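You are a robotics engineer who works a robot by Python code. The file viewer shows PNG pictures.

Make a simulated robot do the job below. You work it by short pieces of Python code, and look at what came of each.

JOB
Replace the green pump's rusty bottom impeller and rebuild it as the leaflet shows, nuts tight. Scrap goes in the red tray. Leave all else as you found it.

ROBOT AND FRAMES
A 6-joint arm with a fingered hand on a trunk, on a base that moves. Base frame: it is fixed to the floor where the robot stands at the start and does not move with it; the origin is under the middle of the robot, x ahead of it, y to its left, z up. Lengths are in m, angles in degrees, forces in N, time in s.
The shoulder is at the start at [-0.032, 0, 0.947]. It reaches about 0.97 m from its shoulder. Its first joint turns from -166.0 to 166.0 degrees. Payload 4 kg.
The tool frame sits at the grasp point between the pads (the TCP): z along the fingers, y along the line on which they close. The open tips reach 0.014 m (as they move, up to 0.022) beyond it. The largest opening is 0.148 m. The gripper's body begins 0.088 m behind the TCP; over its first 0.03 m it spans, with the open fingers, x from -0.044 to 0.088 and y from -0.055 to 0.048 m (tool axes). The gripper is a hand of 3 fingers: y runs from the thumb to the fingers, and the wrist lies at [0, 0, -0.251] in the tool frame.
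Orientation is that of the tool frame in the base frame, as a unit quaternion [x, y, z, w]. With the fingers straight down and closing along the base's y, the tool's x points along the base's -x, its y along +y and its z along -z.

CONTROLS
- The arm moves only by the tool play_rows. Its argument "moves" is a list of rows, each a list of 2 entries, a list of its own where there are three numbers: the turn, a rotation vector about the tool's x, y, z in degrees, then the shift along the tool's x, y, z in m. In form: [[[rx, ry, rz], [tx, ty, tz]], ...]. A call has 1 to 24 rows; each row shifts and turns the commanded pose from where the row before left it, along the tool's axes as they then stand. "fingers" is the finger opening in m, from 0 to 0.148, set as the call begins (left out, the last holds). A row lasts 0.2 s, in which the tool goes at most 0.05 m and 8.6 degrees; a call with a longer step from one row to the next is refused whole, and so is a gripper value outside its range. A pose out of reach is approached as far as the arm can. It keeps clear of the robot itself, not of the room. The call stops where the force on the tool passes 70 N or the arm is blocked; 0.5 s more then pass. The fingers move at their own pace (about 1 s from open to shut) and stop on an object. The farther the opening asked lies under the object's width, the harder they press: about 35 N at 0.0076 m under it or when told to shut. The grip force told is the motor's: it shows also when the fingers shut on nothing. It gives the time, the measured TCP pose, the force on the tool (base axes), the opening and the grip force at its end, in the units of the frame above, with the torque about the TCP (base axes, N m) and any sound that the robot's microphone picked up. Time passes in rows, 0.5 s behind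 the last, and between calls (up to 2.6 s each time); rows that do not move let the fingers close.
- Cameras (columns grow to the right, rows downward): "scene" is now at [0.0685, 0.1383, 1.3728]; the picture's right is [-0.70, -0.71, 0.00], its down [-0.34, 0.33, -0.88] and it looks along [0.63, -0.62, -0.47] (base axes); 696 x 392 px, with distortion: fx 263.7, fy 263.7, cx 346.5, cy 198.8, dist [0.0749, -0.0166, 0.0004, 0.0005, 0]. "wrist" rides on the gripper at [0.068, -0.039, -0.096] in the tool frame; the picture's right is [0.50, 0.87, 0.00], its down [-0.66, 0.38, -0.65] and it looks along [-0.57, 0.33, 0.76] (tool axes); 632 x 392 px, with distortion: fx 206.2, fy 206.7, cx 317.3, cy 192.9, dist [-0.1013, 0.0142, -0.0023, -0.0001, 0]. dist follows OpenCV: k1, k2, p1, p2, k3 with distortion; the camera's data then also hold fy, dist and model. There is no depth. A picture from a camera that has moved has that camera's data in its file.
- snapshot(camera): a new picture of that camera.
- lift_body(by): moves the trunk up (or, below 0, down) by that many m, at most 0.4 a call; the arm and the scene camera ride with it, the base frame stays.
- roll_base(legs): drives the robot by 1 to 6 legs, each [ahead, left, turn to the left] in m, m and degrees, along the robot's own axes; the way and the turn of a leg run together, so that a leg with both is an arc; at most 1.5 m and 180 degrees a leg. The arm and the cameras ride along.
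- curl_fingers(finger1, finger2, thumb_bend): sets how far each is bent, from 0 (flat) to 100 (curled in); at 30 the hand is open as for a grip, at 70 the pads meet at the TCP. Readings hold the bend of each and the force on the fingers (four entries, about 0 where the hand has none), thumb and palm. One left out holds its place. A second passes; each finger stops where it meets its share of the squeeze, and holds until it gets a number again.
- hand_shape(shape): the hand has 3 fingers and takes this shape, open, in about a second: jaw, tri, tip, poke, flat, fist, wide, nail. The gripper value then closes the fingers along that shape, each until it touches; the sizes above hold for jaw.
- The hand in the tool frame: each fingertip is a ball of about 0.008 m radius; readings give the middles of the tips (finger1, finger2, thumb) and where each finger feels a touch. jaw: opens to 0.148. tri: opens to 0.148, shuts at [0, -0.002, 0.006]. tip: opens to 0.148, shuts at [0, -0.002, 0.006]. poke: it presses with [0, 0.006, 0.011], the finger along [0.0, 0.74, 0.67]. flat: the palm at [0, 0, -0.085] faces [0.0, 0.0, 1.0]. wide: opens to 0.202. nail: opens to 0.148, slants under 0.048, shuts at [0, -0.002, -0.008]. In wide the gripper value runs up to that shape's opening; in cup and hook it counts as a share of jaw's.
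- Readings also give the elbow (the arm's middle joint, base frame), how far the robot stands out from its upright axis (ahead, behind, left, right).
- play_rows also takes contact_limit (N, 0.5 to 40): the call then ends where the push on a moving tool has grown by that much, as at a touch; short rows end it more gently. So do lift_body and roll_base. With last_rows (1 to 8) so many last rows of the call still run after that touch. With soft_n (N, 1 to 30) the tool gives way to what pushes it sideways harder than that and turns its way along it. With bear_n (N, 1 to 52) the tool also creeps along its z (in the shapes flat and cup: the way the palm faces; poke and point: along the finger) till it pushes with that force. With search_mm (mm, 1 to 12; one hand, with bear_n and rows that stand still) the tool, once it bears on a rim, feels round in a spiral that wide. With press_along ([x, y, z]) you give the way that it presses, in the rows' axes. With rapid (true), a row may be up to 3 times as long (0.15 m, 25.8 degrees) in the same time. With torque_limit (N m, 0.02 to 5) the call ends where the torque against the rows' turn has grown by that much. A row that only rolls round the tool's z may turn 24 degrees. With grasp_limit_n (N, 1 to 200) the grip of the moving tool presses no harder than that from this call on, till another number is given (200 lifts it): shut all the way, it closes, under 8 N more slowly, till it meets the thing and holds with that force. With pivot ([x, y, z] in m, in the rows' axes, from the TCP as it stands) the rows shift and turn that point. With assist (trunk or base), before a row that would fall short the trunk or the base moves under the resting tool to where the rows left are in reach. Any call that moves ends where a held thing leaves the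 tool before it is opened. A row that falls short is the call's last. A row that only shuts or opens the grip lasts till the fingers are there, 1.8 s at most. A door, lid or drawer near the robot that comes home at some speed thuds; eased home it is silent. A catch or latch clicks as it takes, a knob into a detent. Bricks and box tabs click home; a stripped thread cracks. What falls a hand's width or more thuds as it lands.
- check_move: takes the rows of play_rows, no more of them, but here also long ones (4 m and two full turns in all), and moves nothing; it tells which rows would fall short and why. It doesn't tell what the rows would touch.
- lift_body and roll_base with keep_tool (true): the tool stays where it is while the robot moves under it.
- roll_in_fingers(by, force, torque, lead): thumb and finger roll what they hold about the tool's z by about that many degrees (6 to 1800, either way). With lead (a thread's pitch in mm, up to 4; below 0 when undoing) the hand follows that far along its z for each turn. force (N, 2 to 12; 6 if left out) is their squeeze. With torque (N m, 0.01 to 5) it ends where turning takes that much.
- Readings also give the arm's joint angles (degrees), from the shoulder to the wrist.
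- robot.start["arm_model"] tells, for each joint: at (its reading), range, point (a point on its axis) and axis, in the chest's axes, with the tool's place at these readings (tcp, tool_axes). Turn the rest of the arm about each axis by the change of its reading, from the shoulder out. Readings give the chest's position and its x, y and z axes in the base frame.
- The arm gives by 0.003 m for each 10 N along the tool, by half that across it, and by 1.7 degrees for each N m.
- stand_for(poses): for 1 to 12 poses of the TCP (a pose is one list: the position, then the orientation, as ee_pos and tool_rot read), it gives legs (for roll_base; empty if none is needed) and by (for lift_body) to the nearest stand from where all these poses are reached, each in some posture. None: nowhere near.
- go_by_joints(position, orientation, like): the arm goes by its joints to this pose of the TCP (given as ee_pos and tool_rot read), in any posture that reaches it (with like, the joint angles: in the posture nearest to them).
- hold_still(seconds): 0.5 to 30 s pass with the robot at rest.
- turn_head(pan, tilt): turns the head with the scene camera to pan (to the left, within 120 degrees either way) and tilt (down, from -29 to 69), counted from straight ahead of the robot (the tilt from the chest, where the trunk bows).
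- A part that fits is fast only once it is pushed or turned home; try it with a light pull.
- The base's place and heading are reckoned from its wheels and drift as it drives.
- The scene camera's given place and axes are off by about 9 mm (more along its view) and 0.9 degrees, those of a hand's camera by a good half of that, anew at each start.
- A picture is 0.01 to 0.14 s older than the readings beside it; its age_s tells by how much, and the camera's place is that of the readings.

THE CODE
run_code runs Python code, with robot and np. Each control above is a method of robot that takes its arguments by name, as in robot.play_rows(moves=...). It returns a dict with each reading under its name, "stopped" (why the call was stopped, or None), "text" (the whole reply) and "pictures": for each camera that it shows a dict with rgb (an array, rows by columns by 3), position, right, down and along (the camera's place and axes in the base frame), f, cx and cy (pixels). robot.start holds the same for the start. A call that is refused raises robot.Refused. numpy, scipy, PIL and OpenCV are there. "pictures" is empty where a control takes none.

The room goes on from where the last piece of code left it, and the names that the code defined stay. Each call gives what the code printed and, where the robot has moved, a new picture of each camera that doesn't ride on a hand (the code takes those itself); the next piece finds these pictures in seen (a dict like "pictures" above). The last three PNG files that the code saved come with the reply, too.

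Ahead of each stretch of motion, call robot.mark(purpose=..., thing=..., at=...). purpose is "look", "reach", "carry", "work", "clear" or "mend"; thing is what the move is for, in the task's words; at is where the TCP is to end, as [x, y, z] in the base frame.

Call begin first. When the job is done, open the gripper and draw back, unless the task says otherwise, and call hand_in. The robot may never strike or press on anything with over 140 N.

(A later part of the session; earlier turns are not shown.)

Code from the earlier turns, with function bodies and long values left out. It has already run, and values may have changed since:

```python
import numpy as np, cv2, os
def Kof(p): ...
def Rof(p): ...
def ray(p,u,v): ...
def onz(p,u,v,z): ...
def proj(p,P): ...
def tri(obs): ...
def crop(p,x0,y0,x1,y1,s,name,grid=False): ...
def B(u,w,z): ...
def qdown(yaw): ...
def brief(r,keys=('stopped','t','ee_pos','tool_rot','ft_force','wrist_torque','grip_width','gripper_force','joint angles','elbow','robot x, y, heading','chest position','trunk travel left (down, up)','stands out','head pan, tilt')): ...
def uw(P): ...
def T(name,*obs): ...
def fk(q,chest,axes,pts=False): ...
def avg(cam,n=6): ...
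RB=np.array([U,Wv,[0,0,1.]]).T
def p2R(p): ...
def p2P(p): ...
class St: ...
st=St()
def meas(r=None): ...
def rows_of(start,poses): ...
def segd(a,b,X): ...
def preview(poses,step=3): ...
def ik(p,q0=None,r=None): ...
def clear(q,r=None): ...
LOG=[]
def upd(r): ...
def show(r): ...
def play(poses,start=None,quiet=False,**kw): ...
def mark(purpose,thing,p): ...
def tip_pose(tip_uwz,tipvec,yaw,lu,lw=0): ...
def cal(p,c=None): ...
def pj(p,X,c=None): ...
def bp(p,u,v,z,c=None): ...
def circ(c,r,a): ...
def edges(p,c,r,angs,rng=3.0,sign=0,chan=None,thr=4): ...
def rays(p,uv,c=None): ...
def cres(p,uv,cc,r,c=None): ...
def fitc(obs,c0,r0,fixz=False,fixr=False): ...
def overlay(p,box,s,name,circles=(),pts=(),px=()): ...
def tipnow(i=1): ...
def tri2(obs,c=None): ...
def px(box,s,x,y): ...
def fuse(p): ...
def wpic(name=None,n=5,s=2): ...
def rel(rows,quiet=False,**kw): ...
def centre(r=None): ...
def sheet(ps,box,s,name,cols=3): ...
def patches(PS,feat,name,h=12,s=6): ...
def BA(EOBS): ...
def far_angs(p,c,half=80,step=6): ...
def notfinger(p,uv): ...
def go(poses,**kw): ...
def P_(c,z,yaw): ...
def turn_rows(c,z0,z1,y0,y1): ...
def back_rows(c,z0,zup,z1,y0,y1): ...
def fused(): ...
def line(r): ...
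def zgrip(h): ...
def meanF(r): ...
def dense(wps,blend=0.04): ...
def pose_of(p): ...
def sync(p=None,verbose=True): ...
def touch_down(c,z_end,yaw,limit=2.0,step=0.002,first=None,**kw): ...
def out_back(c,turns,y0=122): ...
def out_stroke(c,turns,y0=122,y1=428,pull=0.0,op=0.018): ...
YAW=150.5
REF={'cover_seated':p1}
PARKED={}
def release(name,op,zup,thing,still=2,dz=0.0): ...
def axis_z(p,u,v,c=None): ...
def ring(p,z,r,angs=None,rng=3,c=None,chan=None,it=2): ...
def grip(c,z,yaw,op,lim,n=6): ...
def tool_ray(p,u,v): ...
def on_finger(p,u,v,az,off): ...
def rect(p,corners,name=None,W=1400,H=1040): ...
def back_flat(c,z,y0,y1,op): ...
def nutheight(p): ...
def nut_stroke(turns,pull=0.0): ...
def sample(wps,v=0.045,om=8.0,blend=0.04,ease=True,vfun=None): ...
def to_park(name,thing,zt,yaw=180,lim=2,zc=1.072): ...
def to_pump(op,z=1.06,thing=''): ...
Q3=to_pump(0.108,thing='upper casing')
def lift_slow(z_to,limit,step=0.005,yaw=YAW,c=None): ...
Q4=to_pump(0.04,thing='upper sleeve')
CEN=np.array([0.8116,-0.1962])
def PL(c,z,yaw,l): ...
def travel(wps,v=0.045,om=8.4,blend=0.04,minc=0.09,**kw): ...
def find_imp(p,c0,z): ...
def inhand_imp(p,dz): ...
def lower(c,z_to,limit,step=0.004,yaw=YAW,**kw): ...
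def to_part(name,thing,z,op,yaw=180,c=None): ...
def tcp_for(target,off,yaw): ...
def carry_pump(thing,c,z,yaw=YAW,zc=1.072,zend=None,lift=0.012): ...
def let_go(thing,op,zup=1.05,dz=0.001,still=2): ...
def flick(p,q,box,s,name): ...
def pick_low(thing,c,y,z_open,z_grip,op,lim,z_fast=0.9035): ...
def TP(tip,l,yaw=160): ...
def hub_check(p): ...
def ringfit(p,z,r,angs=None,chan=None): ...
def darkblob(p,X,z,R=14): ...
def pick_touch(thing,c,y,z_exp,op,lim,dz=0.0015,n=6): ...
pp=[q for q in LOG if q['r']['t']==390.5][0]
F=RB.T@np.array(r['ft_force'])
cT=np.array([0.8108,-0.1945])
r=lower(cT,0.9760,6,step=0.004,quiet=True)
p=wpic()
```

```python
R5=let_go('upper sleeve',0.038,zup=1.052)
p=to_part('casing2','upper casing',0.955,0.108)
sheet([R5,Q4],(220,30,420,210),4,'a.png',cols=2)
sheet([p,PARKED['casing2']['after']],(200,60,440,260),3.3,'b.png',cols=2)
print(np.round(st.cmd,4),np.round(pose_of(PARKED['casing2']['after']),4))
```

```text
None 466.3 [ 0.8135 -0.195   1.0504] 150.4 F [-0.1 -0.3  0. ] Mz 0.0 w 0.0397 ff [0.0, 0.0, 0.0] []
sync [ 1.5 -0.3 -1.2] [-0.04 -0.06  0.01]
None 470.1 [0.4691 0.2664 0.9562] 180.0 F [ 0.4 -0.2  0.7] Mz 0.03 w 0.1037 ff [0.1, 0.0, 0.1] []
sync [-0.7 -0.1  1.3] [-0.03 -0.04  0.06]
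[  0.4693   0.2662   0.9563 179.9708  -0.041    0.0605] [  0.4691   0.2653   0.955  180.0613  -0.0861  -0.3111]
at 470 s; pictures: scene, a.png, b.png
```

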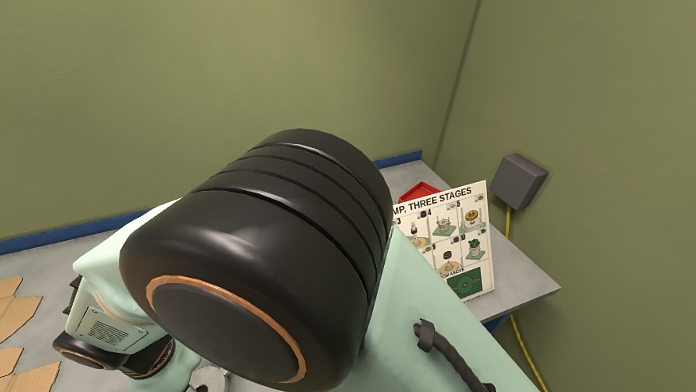

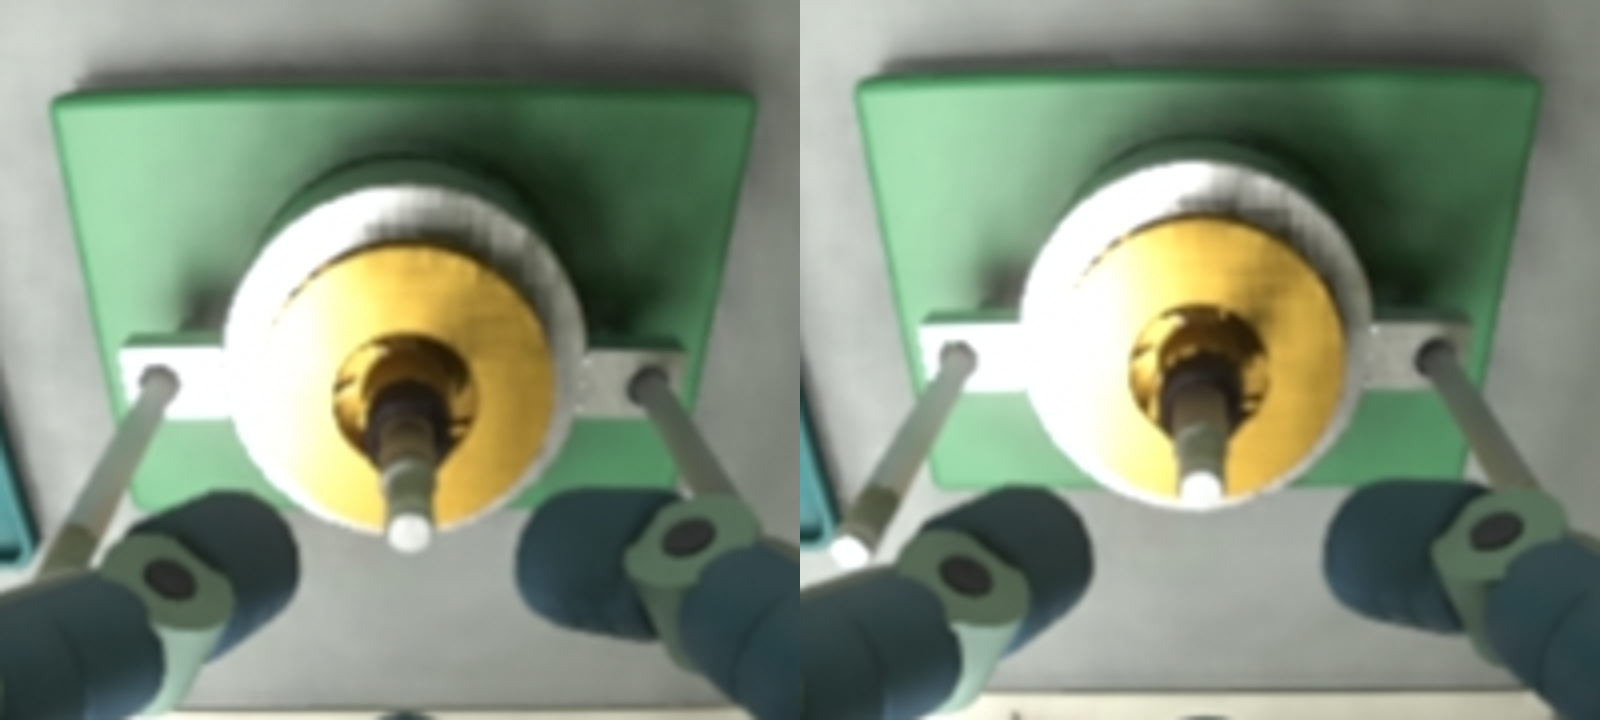

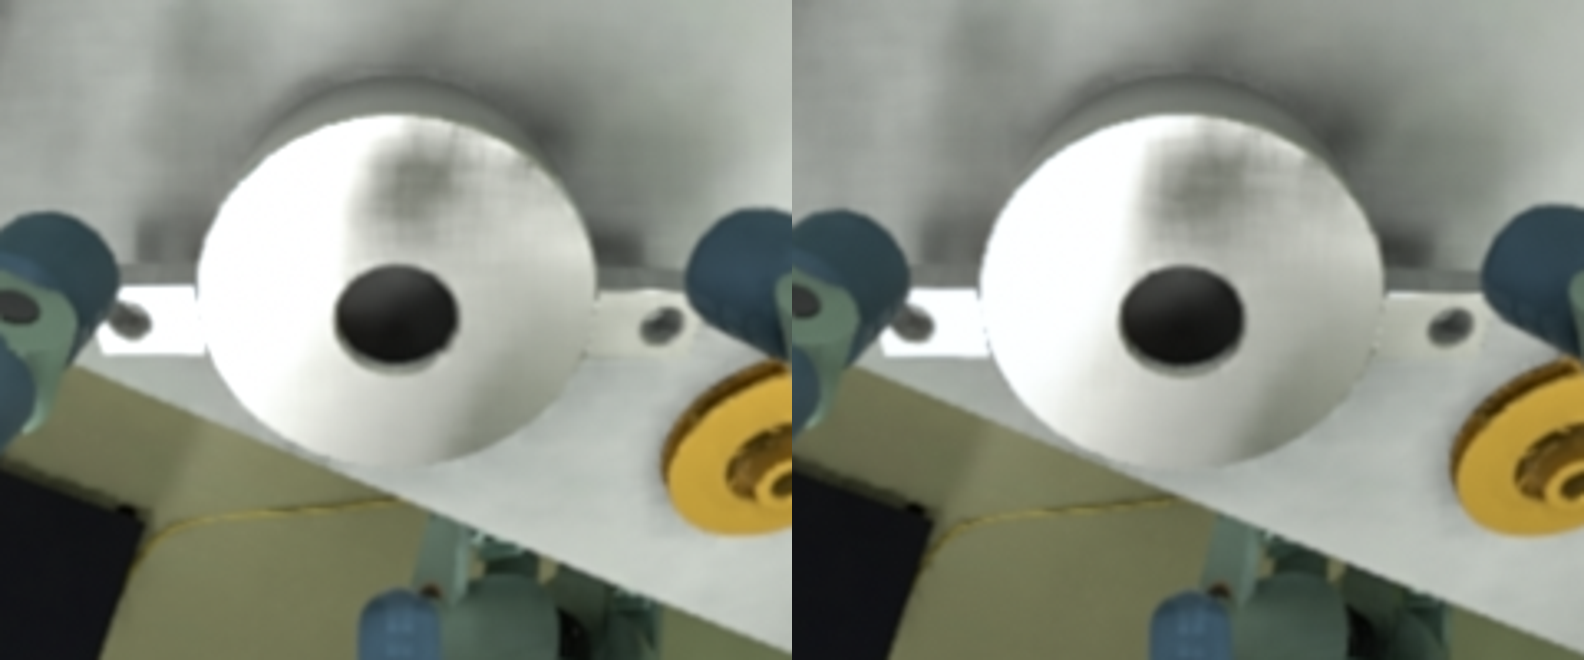

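```python
c=np.array([0.4699,0.2665]);y=179.9
mark('reach','upper casing',P_(c,0.9035,y))
r=go(list(sample([st.cmd,P_(c,0.94,y),P_(c,0.9045,y)],v=0.02,blend=0.005)),quiet=True);line(r)
p1=sync(wpic())
r=grip(c,0.9035,y,0.075,30,n=5)
p2=wpic()
sheet([p2,PARKED['casing2']['pic']],(190,90,450,290),3,'a.png',cols=2)
print(np.round(pose_of(p2),4))
```

```text
None 471.4 [0.4684 0.2672 0.9037] 180.0 F [-0.3 -0.4 -0.5] Mz -0.02 w 0.1037 ff [0.1, 0.0, 0.1] []
sync [-1.5  0.1 -0.9] [ 0.07 -0.08  0.09]
stop: None t 472.5 pose [0.471  0.2675 0.9031] [180.  -0.   0.] F [ 0.1  0.9 -1.1] M [-0.02  0.03  0.02] w 0.0836 gf 30.2 bend [48.0, 47.0, 47.0] ff [24.0, 24.6, 0.0, 0.0, 23.9, 0.1] q [-51.8, 37.2, 0.0, 102.6, -7.5, 36.7, 147.0]
    mean force: [-0.03, -0.26, 0.09] | touch: [[0.0379, 0.0208, 0.0058], [-0.0408, 0.0214, 0.0059], [-0.0001, -0.046, 0.0063]] | joints allow a turn about the tool's z of: [20.0, -320.0]
   tips [[0.0425, 0.0229, 0.0043], [-0.0441, 0.0246, 0.0061], [-0.0001, -0.0507, 0.006]] (array([-0.0013, -0.0009]), 0.049827679477697305) [ 0.0664 -0.2532  0.09  ]
[  0.4706   0.2673   0.9034 179.9772  -0.0458   0.0959]
at 473 s; pictures: scene, a.png
```

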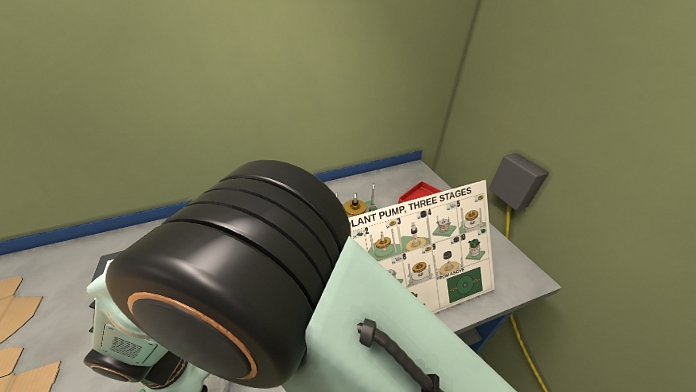

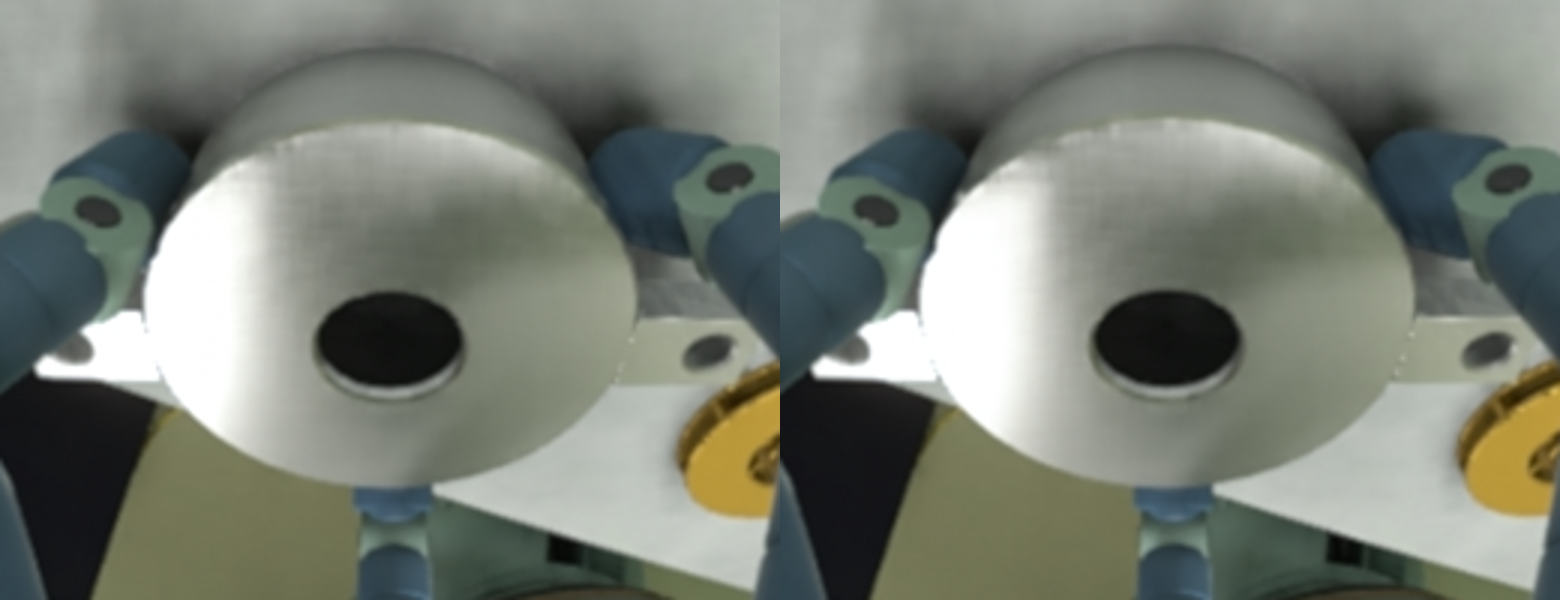

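```python
cT=np.array([0.8117,-0.1961])
p=carry_pump('upper casing',cT,1.044,yaw=150.85,zc=1.085,zend=0.965)
print(np.round(st.cmd,4),centre(),st.r['fingertips'])
sheet([p,REF['casing2_up']],(180,110,460,260),5.5,'a.png',cols=1)
flick(p,REF['casing2_flush'],(170,100,470,280),5,'b.png')
```

```text
None 477.2 [ 0.8133 -0.1947  1.0459] 151.2 F [ 0.4 -0.  -5.5] Mz -0.02 w 0.0836 ff [24.1, 24.8, 23.6] []
sync [1.  1.7 2.2] [ 0.34 -0.05 -0.05]
[  0.8127  -0.1944   1.0462 151.1946  -0.0491  -0.0537] (array([-0.0012, -0.0007]), 0.04981875759038891) [[0.0422, 0.0238, 0.0047], [-0.0441, 0.0246, 0.0061], [0.0, -0.0505, 0.0049]]
at 477 s; pictures: scene, a.png, b.png
```

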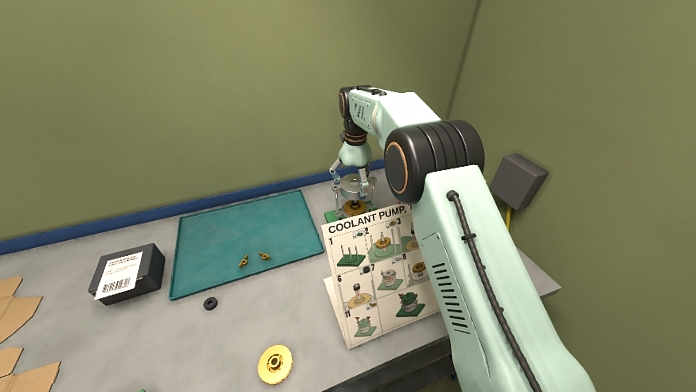

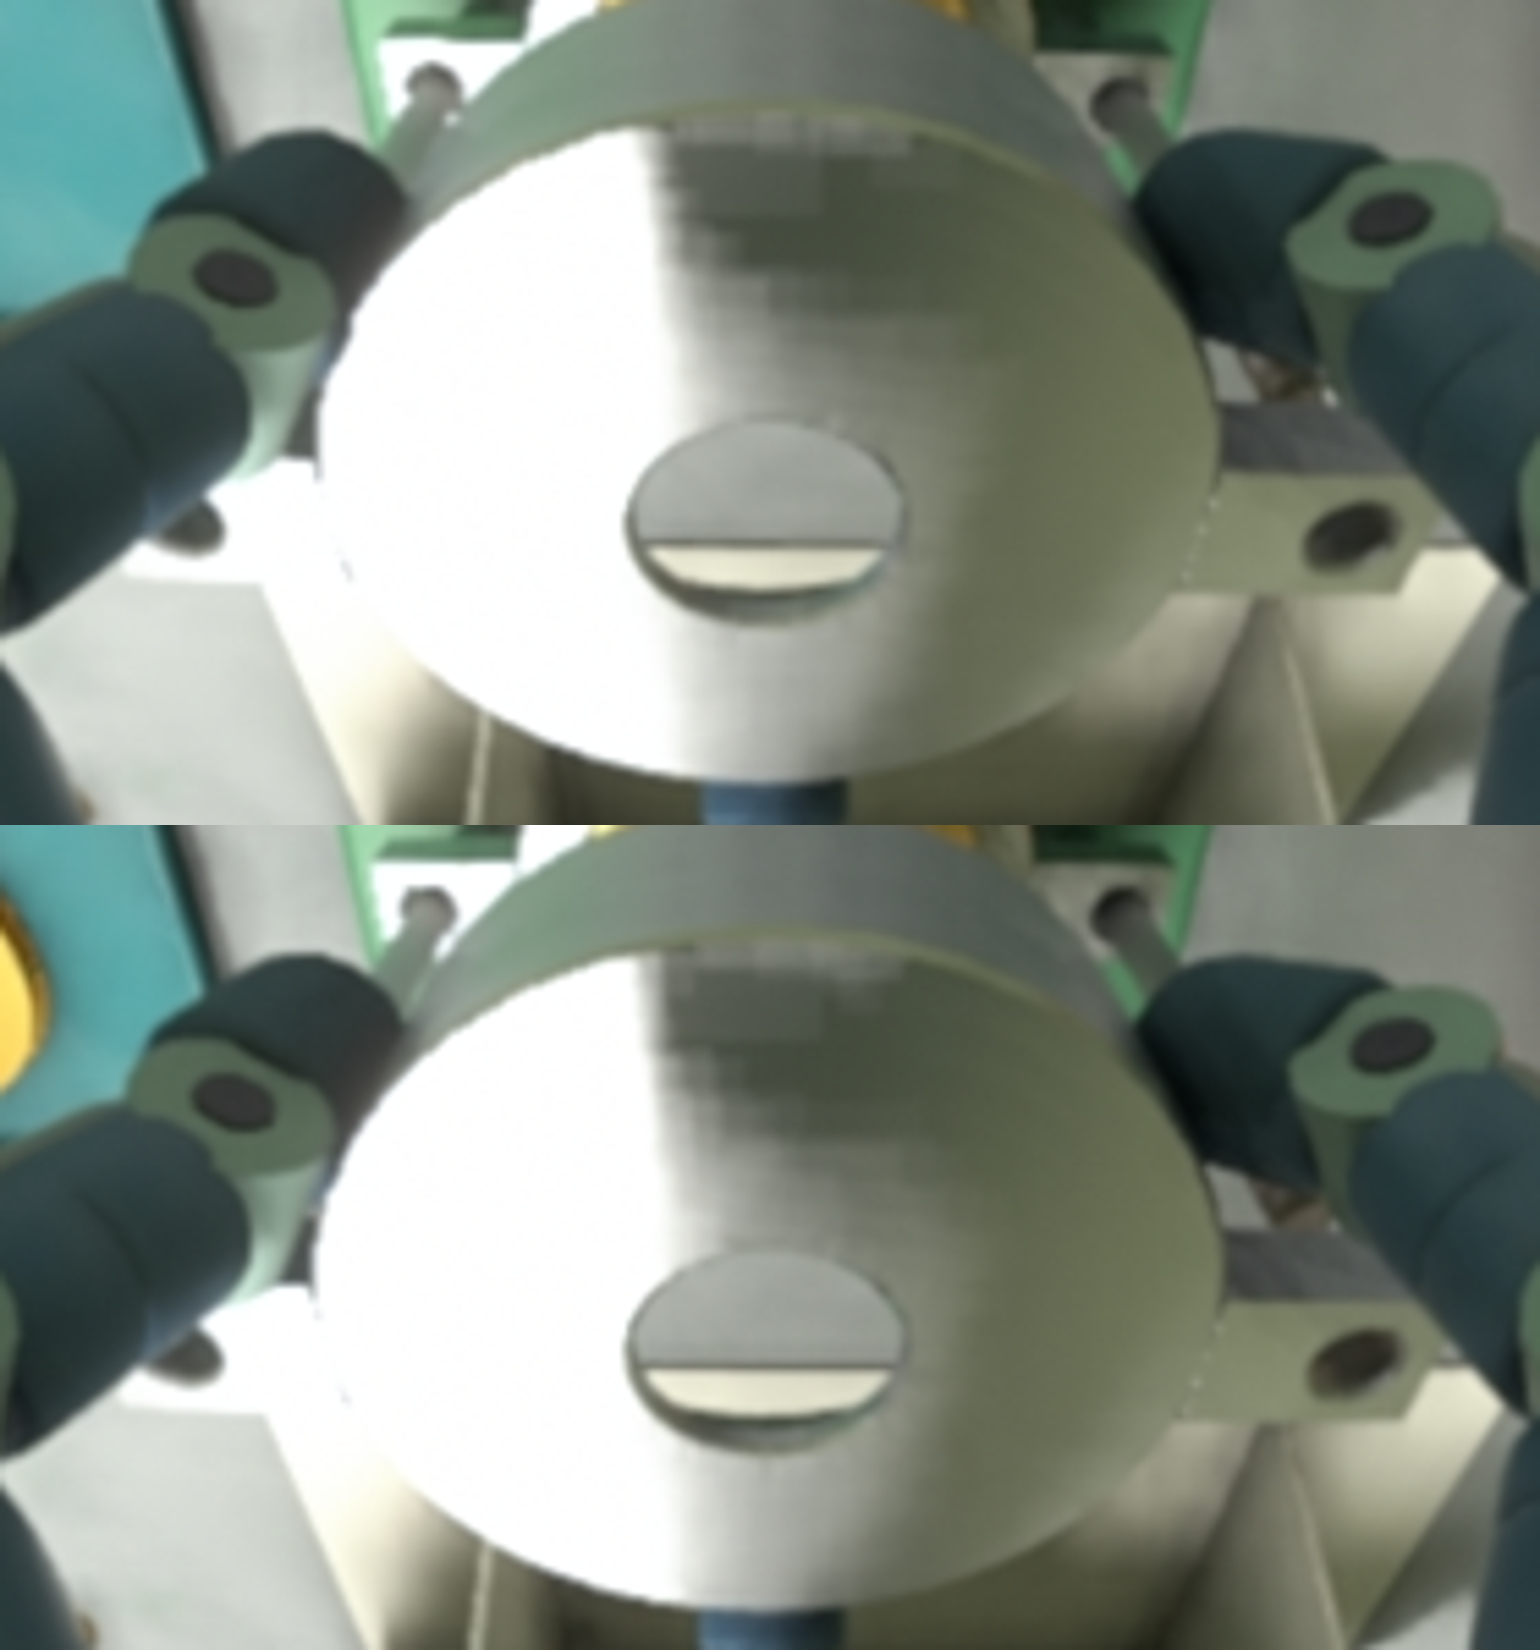

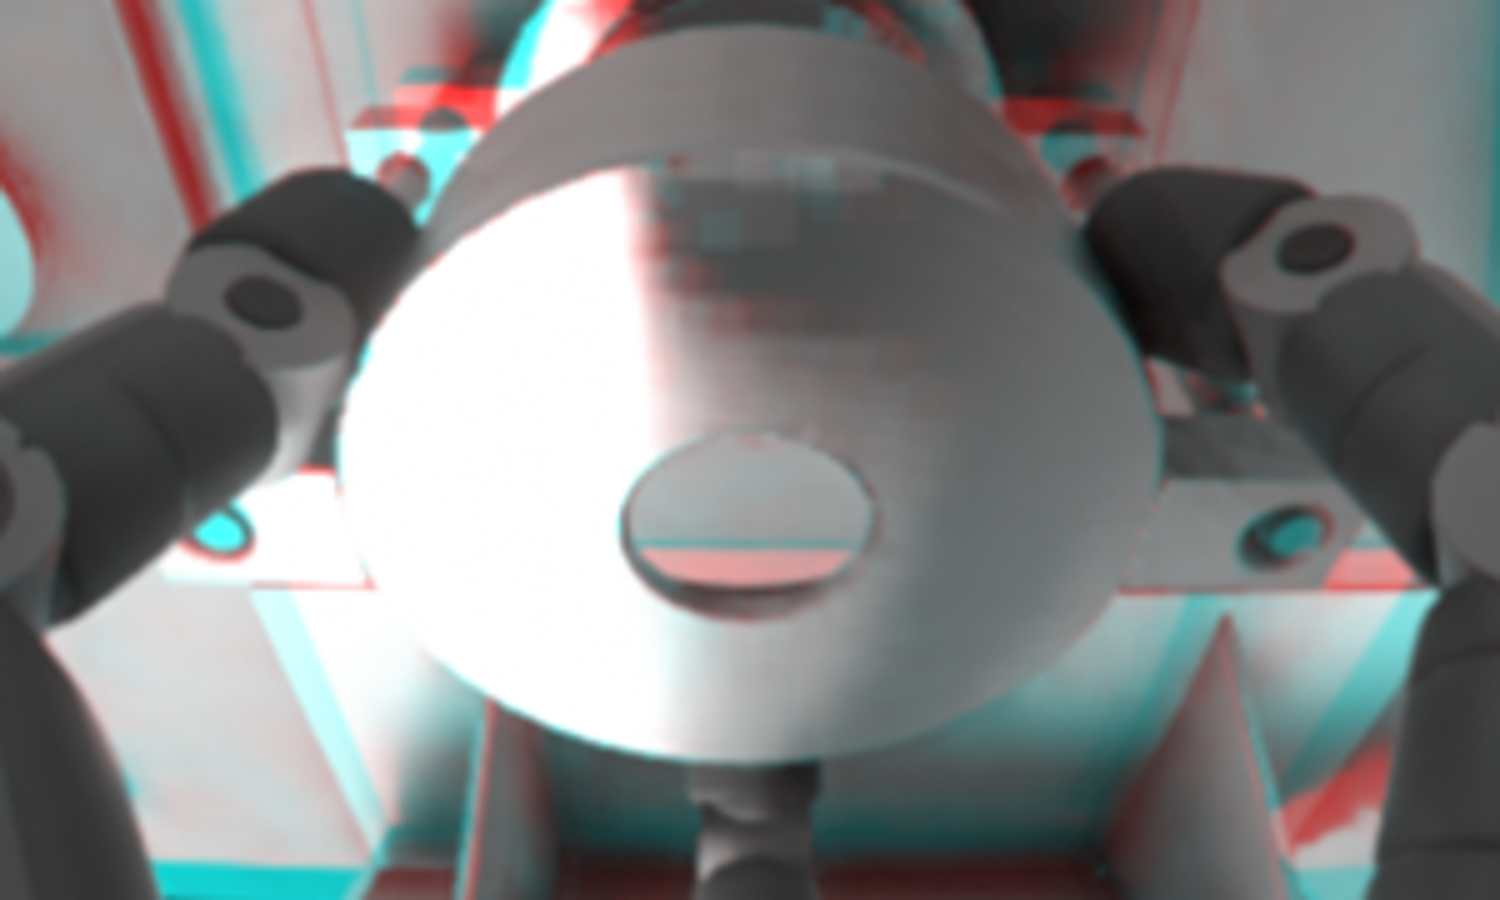

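```python
cT=np.array([0.8115,-0.1962]);y=151.0
mark('carry','upper casing',P_(cT,0.965,y))
r=go([P_(cT,1.043,y),P_(cT,1.039,y)]+[P_(cT,z,y) for z in np.arange(1.036,1.0175,-0.003)],contact_limit=5,quiet=True);line(r)
p=wpic();print(np.round(pose_of(p),4))
sheet([p,REF['casing2_flush']],(180,110,460,260),5.5,'a.png',cols=1)
```

```text
None 479.3 [ 0.8122 -0.1971  1.0159] 150.7 F [-0.5 -0.7 -4.3] Mz 0.04 w 0.0836 ff [24.4, 25.1, 24.0] []
[  0.812   -0.1973   1.0161 150.7233  -0.0422  -0.0186]
at 479 s; pictures: scene, a.png
```

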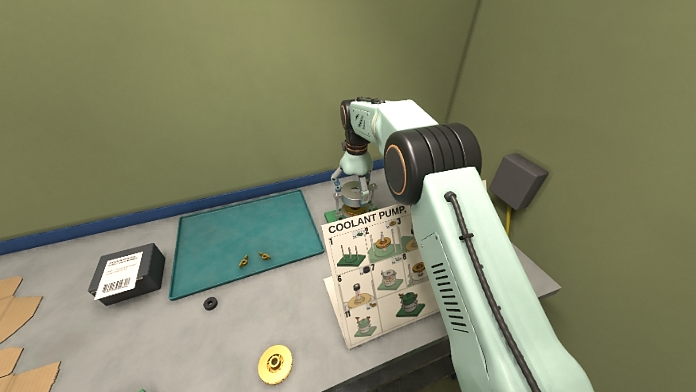

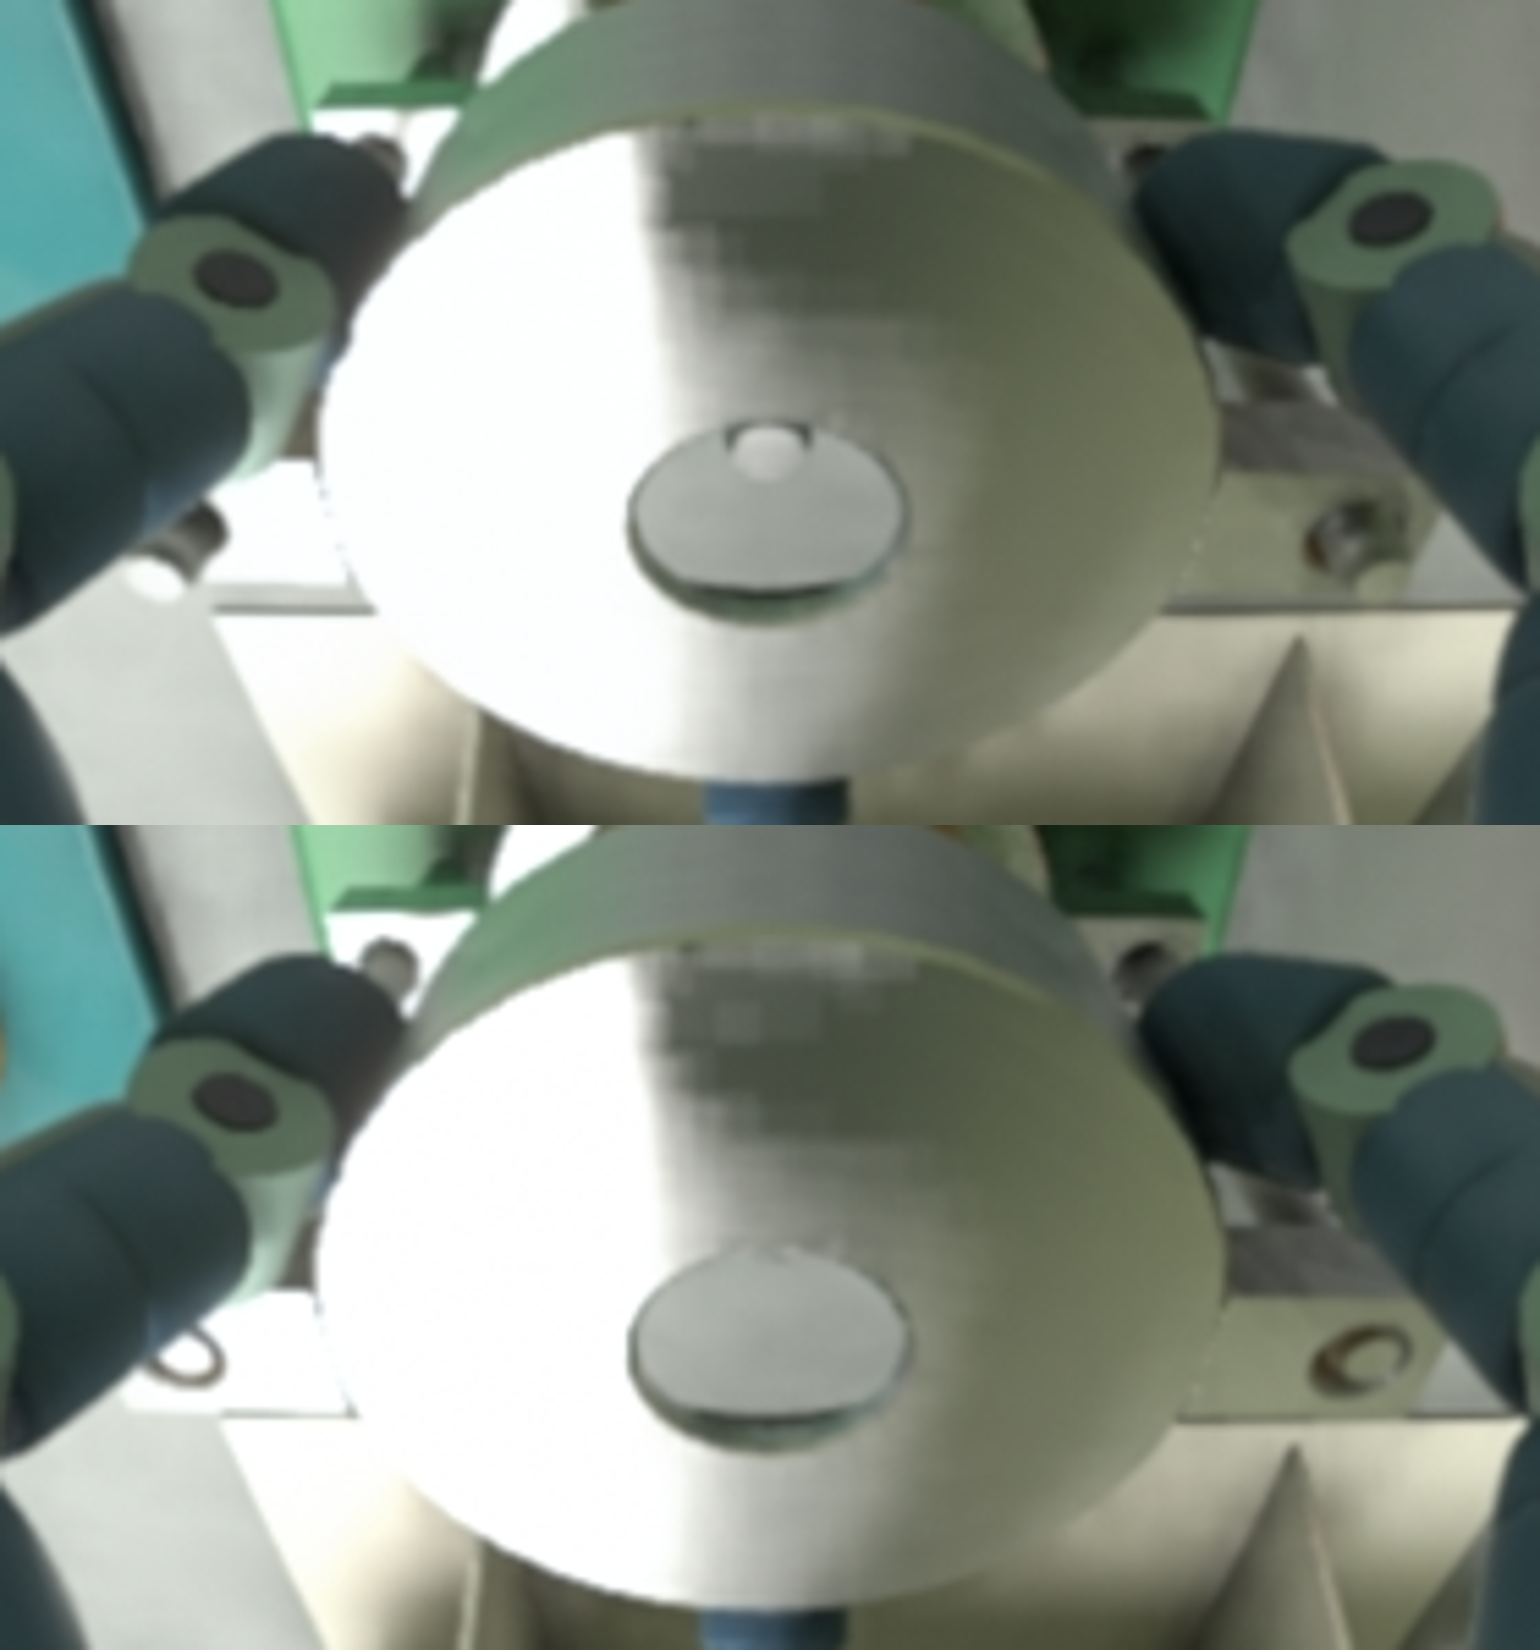

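```python
cT=np.array([0.8111,-0.1957])
r=lower(cT,0.9635,11,step=0.005,yaw=151.0,quiet=True);line(r)
p=wpic(n=8);print(np.round(pose_of(p),4))
sheet([p,REF['casing2_seated']],(170,70,470,290),2.6,'a.png',cols=2)
flick(p,REF['casing2_seated'],(140,50,500,300),4.2,'b.png')
```

```text
None 481.8 [ 0.8123 -0.1971  0.9658] 150.9 F [-0.1 -1.   4.4] Mz 0.14 w 0.0834 ff [24.5, 26.6, 24.6] []
[  0.8122  -0.1975   0.9658 150.8801   0.0777   0.0097]
at 482 s; pictures: scene, a.png, b.png
```

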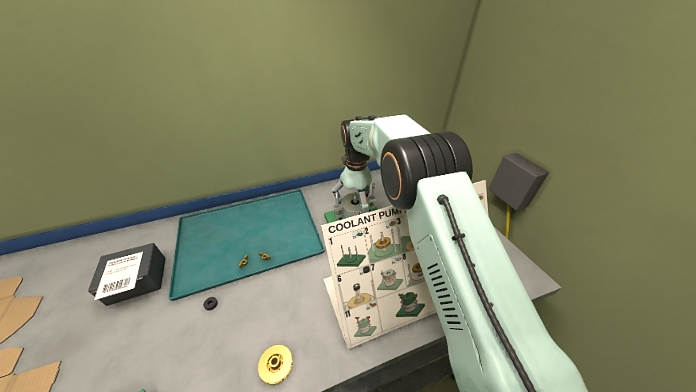

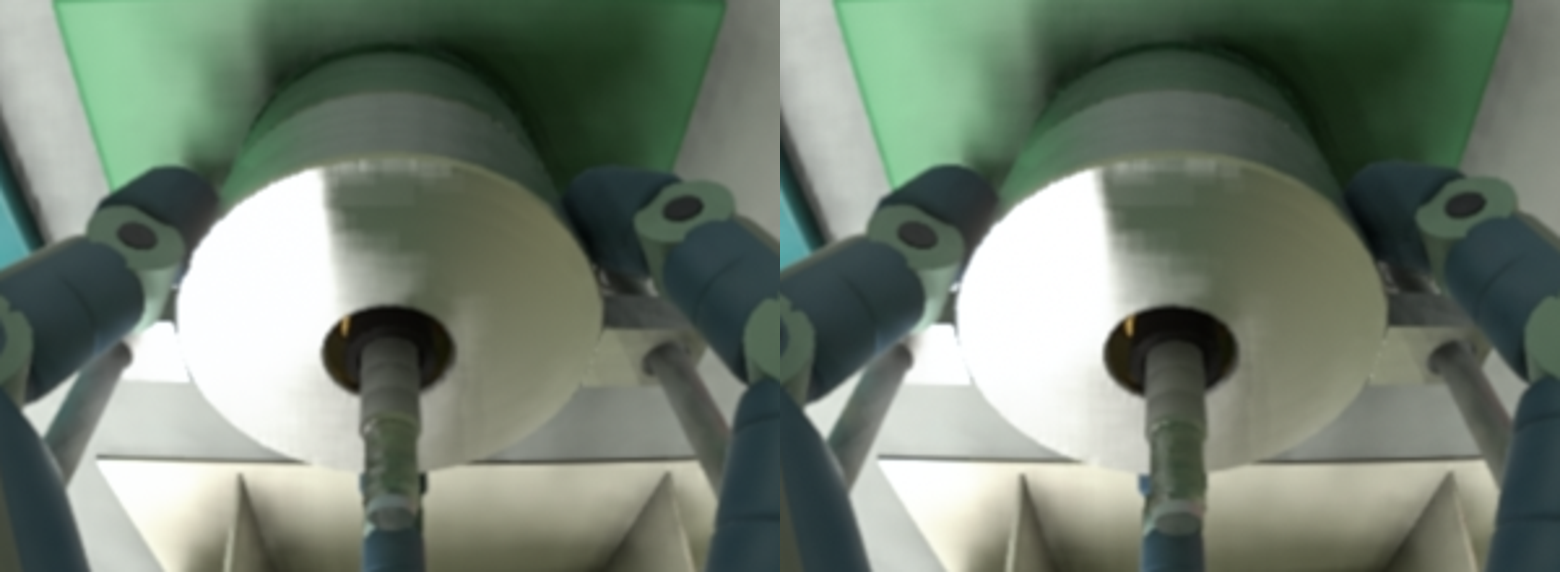

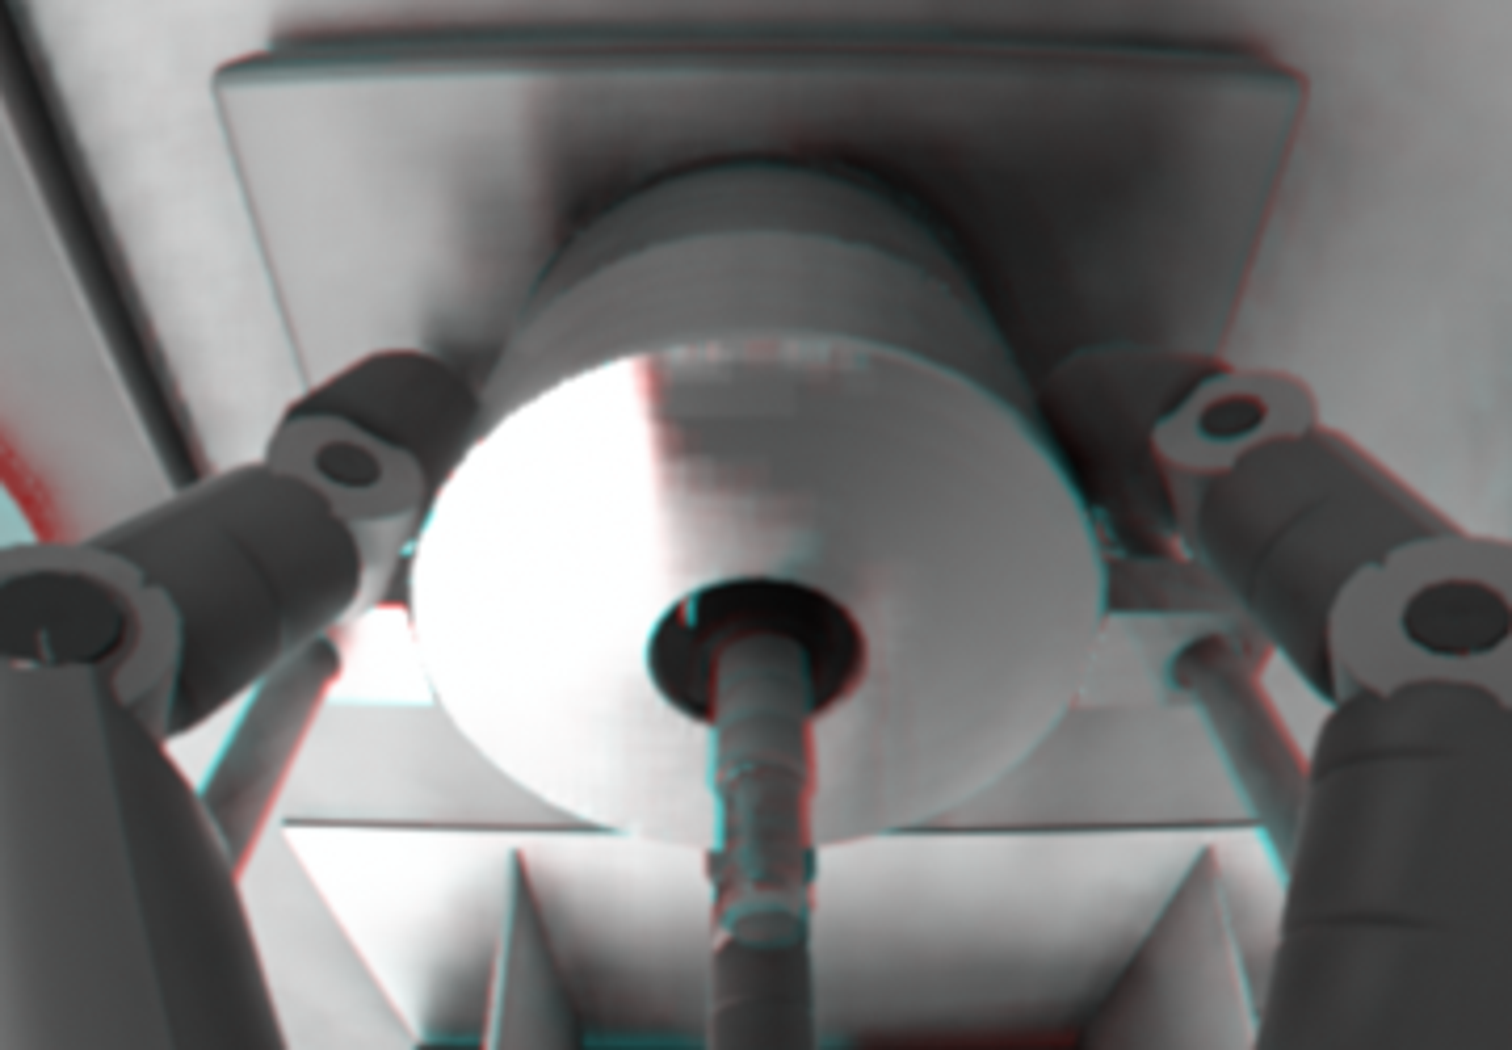

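```python
R6=let_go('upper casing',0.106,zup=1.058,dz=0.0005)
p=to_part('imp3','top impeller',0.926,0.032)
sheet([R6,Q3],(200,20,440,220),3.3,'a.png',cols=2)
x,er,e=find_imp(p,PARKED['imp3']['pose'][:2],0.892);print(np.round(x,4),er,len(e))
x2,er,e2=find_imp(PARKED['imp3']['after'],PARKED['imp3']['pose'][:2],0.892);print(np.round(x2,4),er,len(e2))
overlay(p,(220,80,420,250),4,'b.png',circles=[(x[:3],0.0354)],px=[e])
print(np.round(st.cmd,4))
```

```text
None 484.4 [ 0.8112 -0.1976  1.0531] 150.7 F [ 0.3  0.8 -0.5] Mz -0.01 w 0.1053 ff [0.0, 0.0, 0.0] []
sync [-1.3  0.1 -4.6] [-0.2  -0.08 -0.04]
None 488.1 [0.4773 0.1241 0.9252] 180.3 F [ 0.2  0.5 -0.1] Mz 0.0 w 0.0316 ff [0.0, 0.0, 0.0] []
sync [ 2.  -1.8 -0.9] [0.25 0.06 0.18]
[0.4752 0.1265 0.8902 0.0354] 0.13154185455937703 44
[0.4749 0.1269 0.8911 0.0354] 0.07114704586748052 60
[  0.4774   0.1242   0.9251 180.2517   0.0586   0.1816]
at 488 s; pictures: scene, a.png, b.png
```

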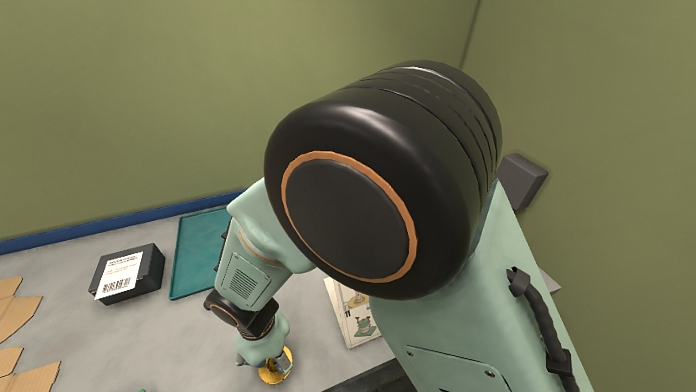

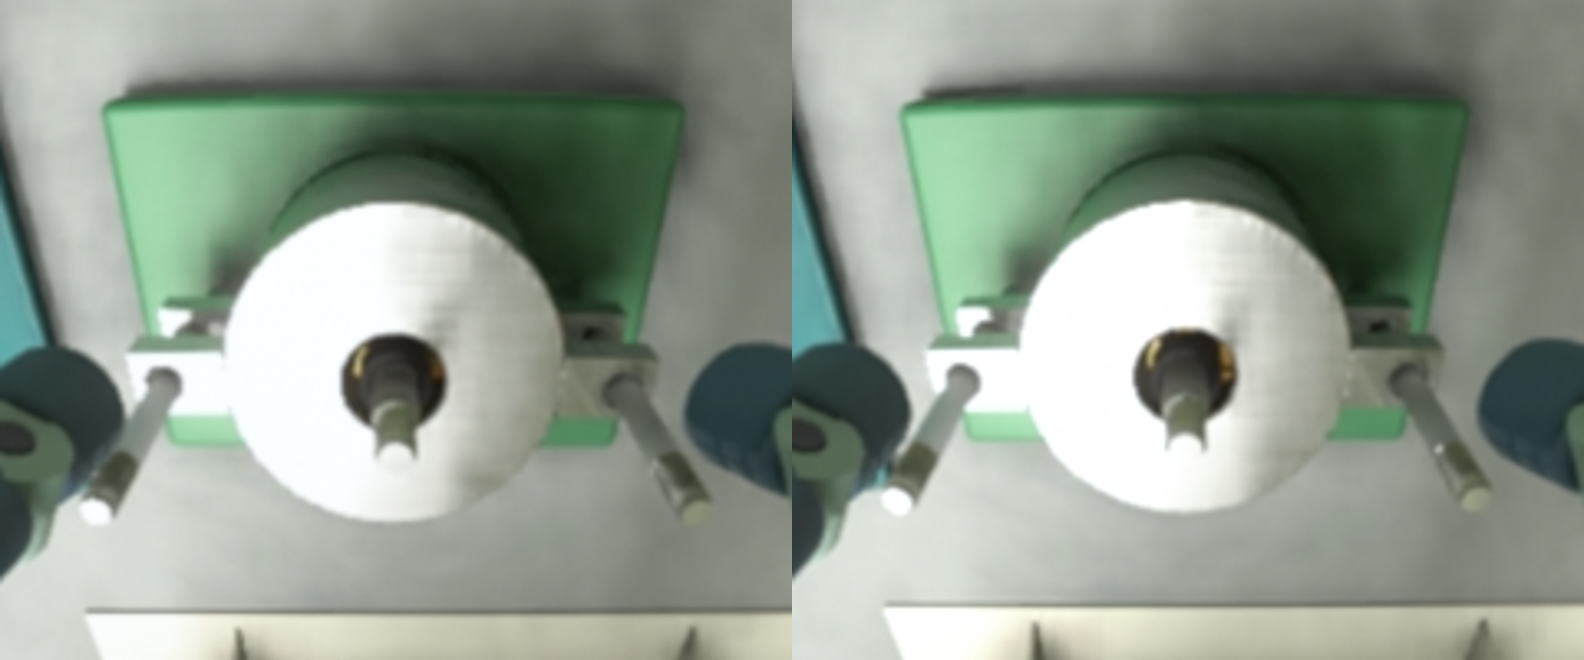

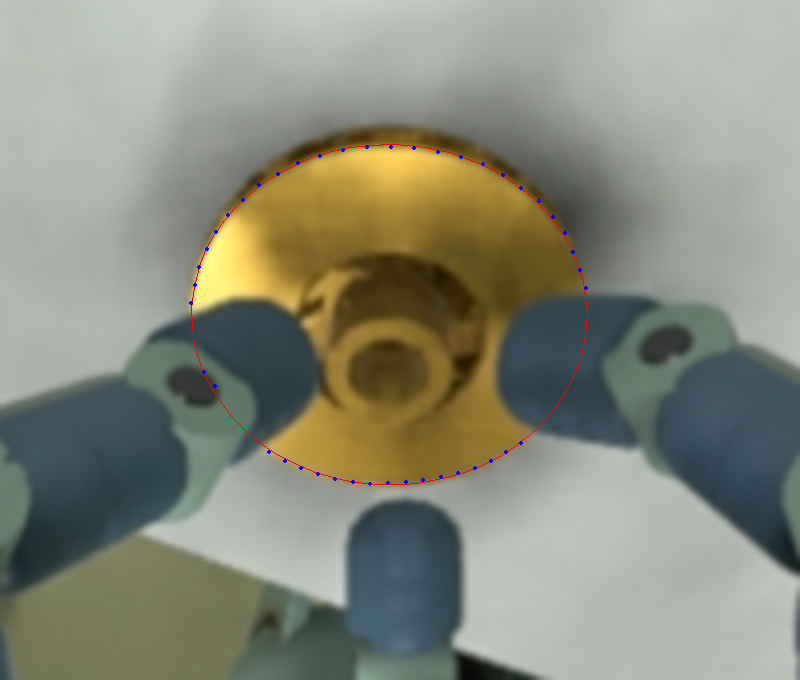

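```python
c=np.array([0.4751,0.1265])
mark('reach','top impeller',P_(c,0.903,180))
r=go([P_(c+[0.001,-0.001],0.923,180),P_(c,0.919,180),P_(c,0.915,180)],quiet=True);line(r);sync(wpic(n=1))
r=touch_down(c,0.900,180,limit=2,quiet=True);line(r)
z=fused()[2];st.cmd=P_(c,z,180)
r=grip(c,z-0.0025,180,0.010,14,n=6)
p1=wpic(n=6)
mark('carry','top impeller',P_(CEN,1.001,YAW))
s=st.cmd.copy()
r=go([P_(s[:2],s[2]+h,180) for h in (0.003,0.008,0.014,0.018)]);p=sync(wpic())
print(hub_check(p1),hub_check(p),hub_check(LOG[133]))
sheet([p1,p,LOG[133]],(240,110,400,260),3.3,'a.png',cols=3)
```

```text
None 489.0 [0.4742 0.1271 0.9157] 179.7 F [ 0.7 -0.2  0.2] Mz 0.01 w 0.0316 ff [0.0, 0.0, 0.0] []
sync [-1.   0.5  1. ] [-0.21 -0.11 -0.21]
stopped in row 8: the force on the tool changed by as much as was asked; the commanded pose now lies on the row's line, as far along as the tool got 491.1 [0.4742 0.1271 0.9051] 179.7 F [0.1 0.5 0.4] Mz -0.01 w 0.032 ff [0.1, 0.1, 0.5] []
stop: None t 492.4 pose [0.4736 0.128  0.9043] [179.7   0.   -0.1] F [-0.4 -0.4  2.1] M [-0.01 -0.05  0.  ] w 0.0229 gf 11.0 bend [66.0, 67.0, 64.0] ff [10.1, 8.3, 0.1, 0.1, 8.1, 0.1] q [-39.4, 27.2, 0.0, 122.5, -8.7, 26.0, 136.6]
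    mean force: [0.02, -0.11, 1.56] | touch: [[0.0098, 0.0049, 0.0064], [-0.0083, 0.0057, 0.0038], [0.0011, -0.0109, 0.0051]] | joints allow a turn about the tool's z of: [30.0, -310.0]
   tips [[0.0137, 0.0073, 0.0033], [-0.0127, 0.007, 0.0035], [0.0002, -0.0161, 0.0039]] (array([ 0.0006, -0.0007]), 0.015374425603135846) [ 0.0586 -0.0952  1.56  ]
stop: None t 493.5 pose [0.4741 0.1281 0.9214] [179.7   0.   -0.1] F [ 0.1 -0.9 -1. ] M [-0.03  0.01 -0.01] w 0.0225 gf 14.2 bend [66.0, 67.0, 64.0] ff [11.8, 9.7, 0.1, 0.0, 9.4, 0.0] q [-39.5, 24.8, 0.0, 122.3, -8.0, 28.6, 135.9]
    touch: [[0.0093, 0.0056, 0.0045], [-0.0082, 0.0064, 0.0038], [0.0007, -0.0102, 0.0041]] | joints allow a turn about the tool's z of: [30.0, -310.0]
sync [-1.2  1.1  0.9] [-0.25  0.01 -0.1 ]
(array([ 0.001 , -0.0005,  0.0141]), array([0.4742, 0.1282, 0.8903, 0.0354]), 0.17407542892595648, 36) (array([ 0.0011, -0.0004,  0.0146]), array([0.4751, 0.128 , 0.9069, 0.0354]), 0.22718615860466834, 36) (array([ 0.0008, -0.0016,  0.013 ]), array([0.7793, 0.0201, 0.9117, 0.0354]), 0.204538710301079, 37)
at 494 s; pictures: scene, a.png
```

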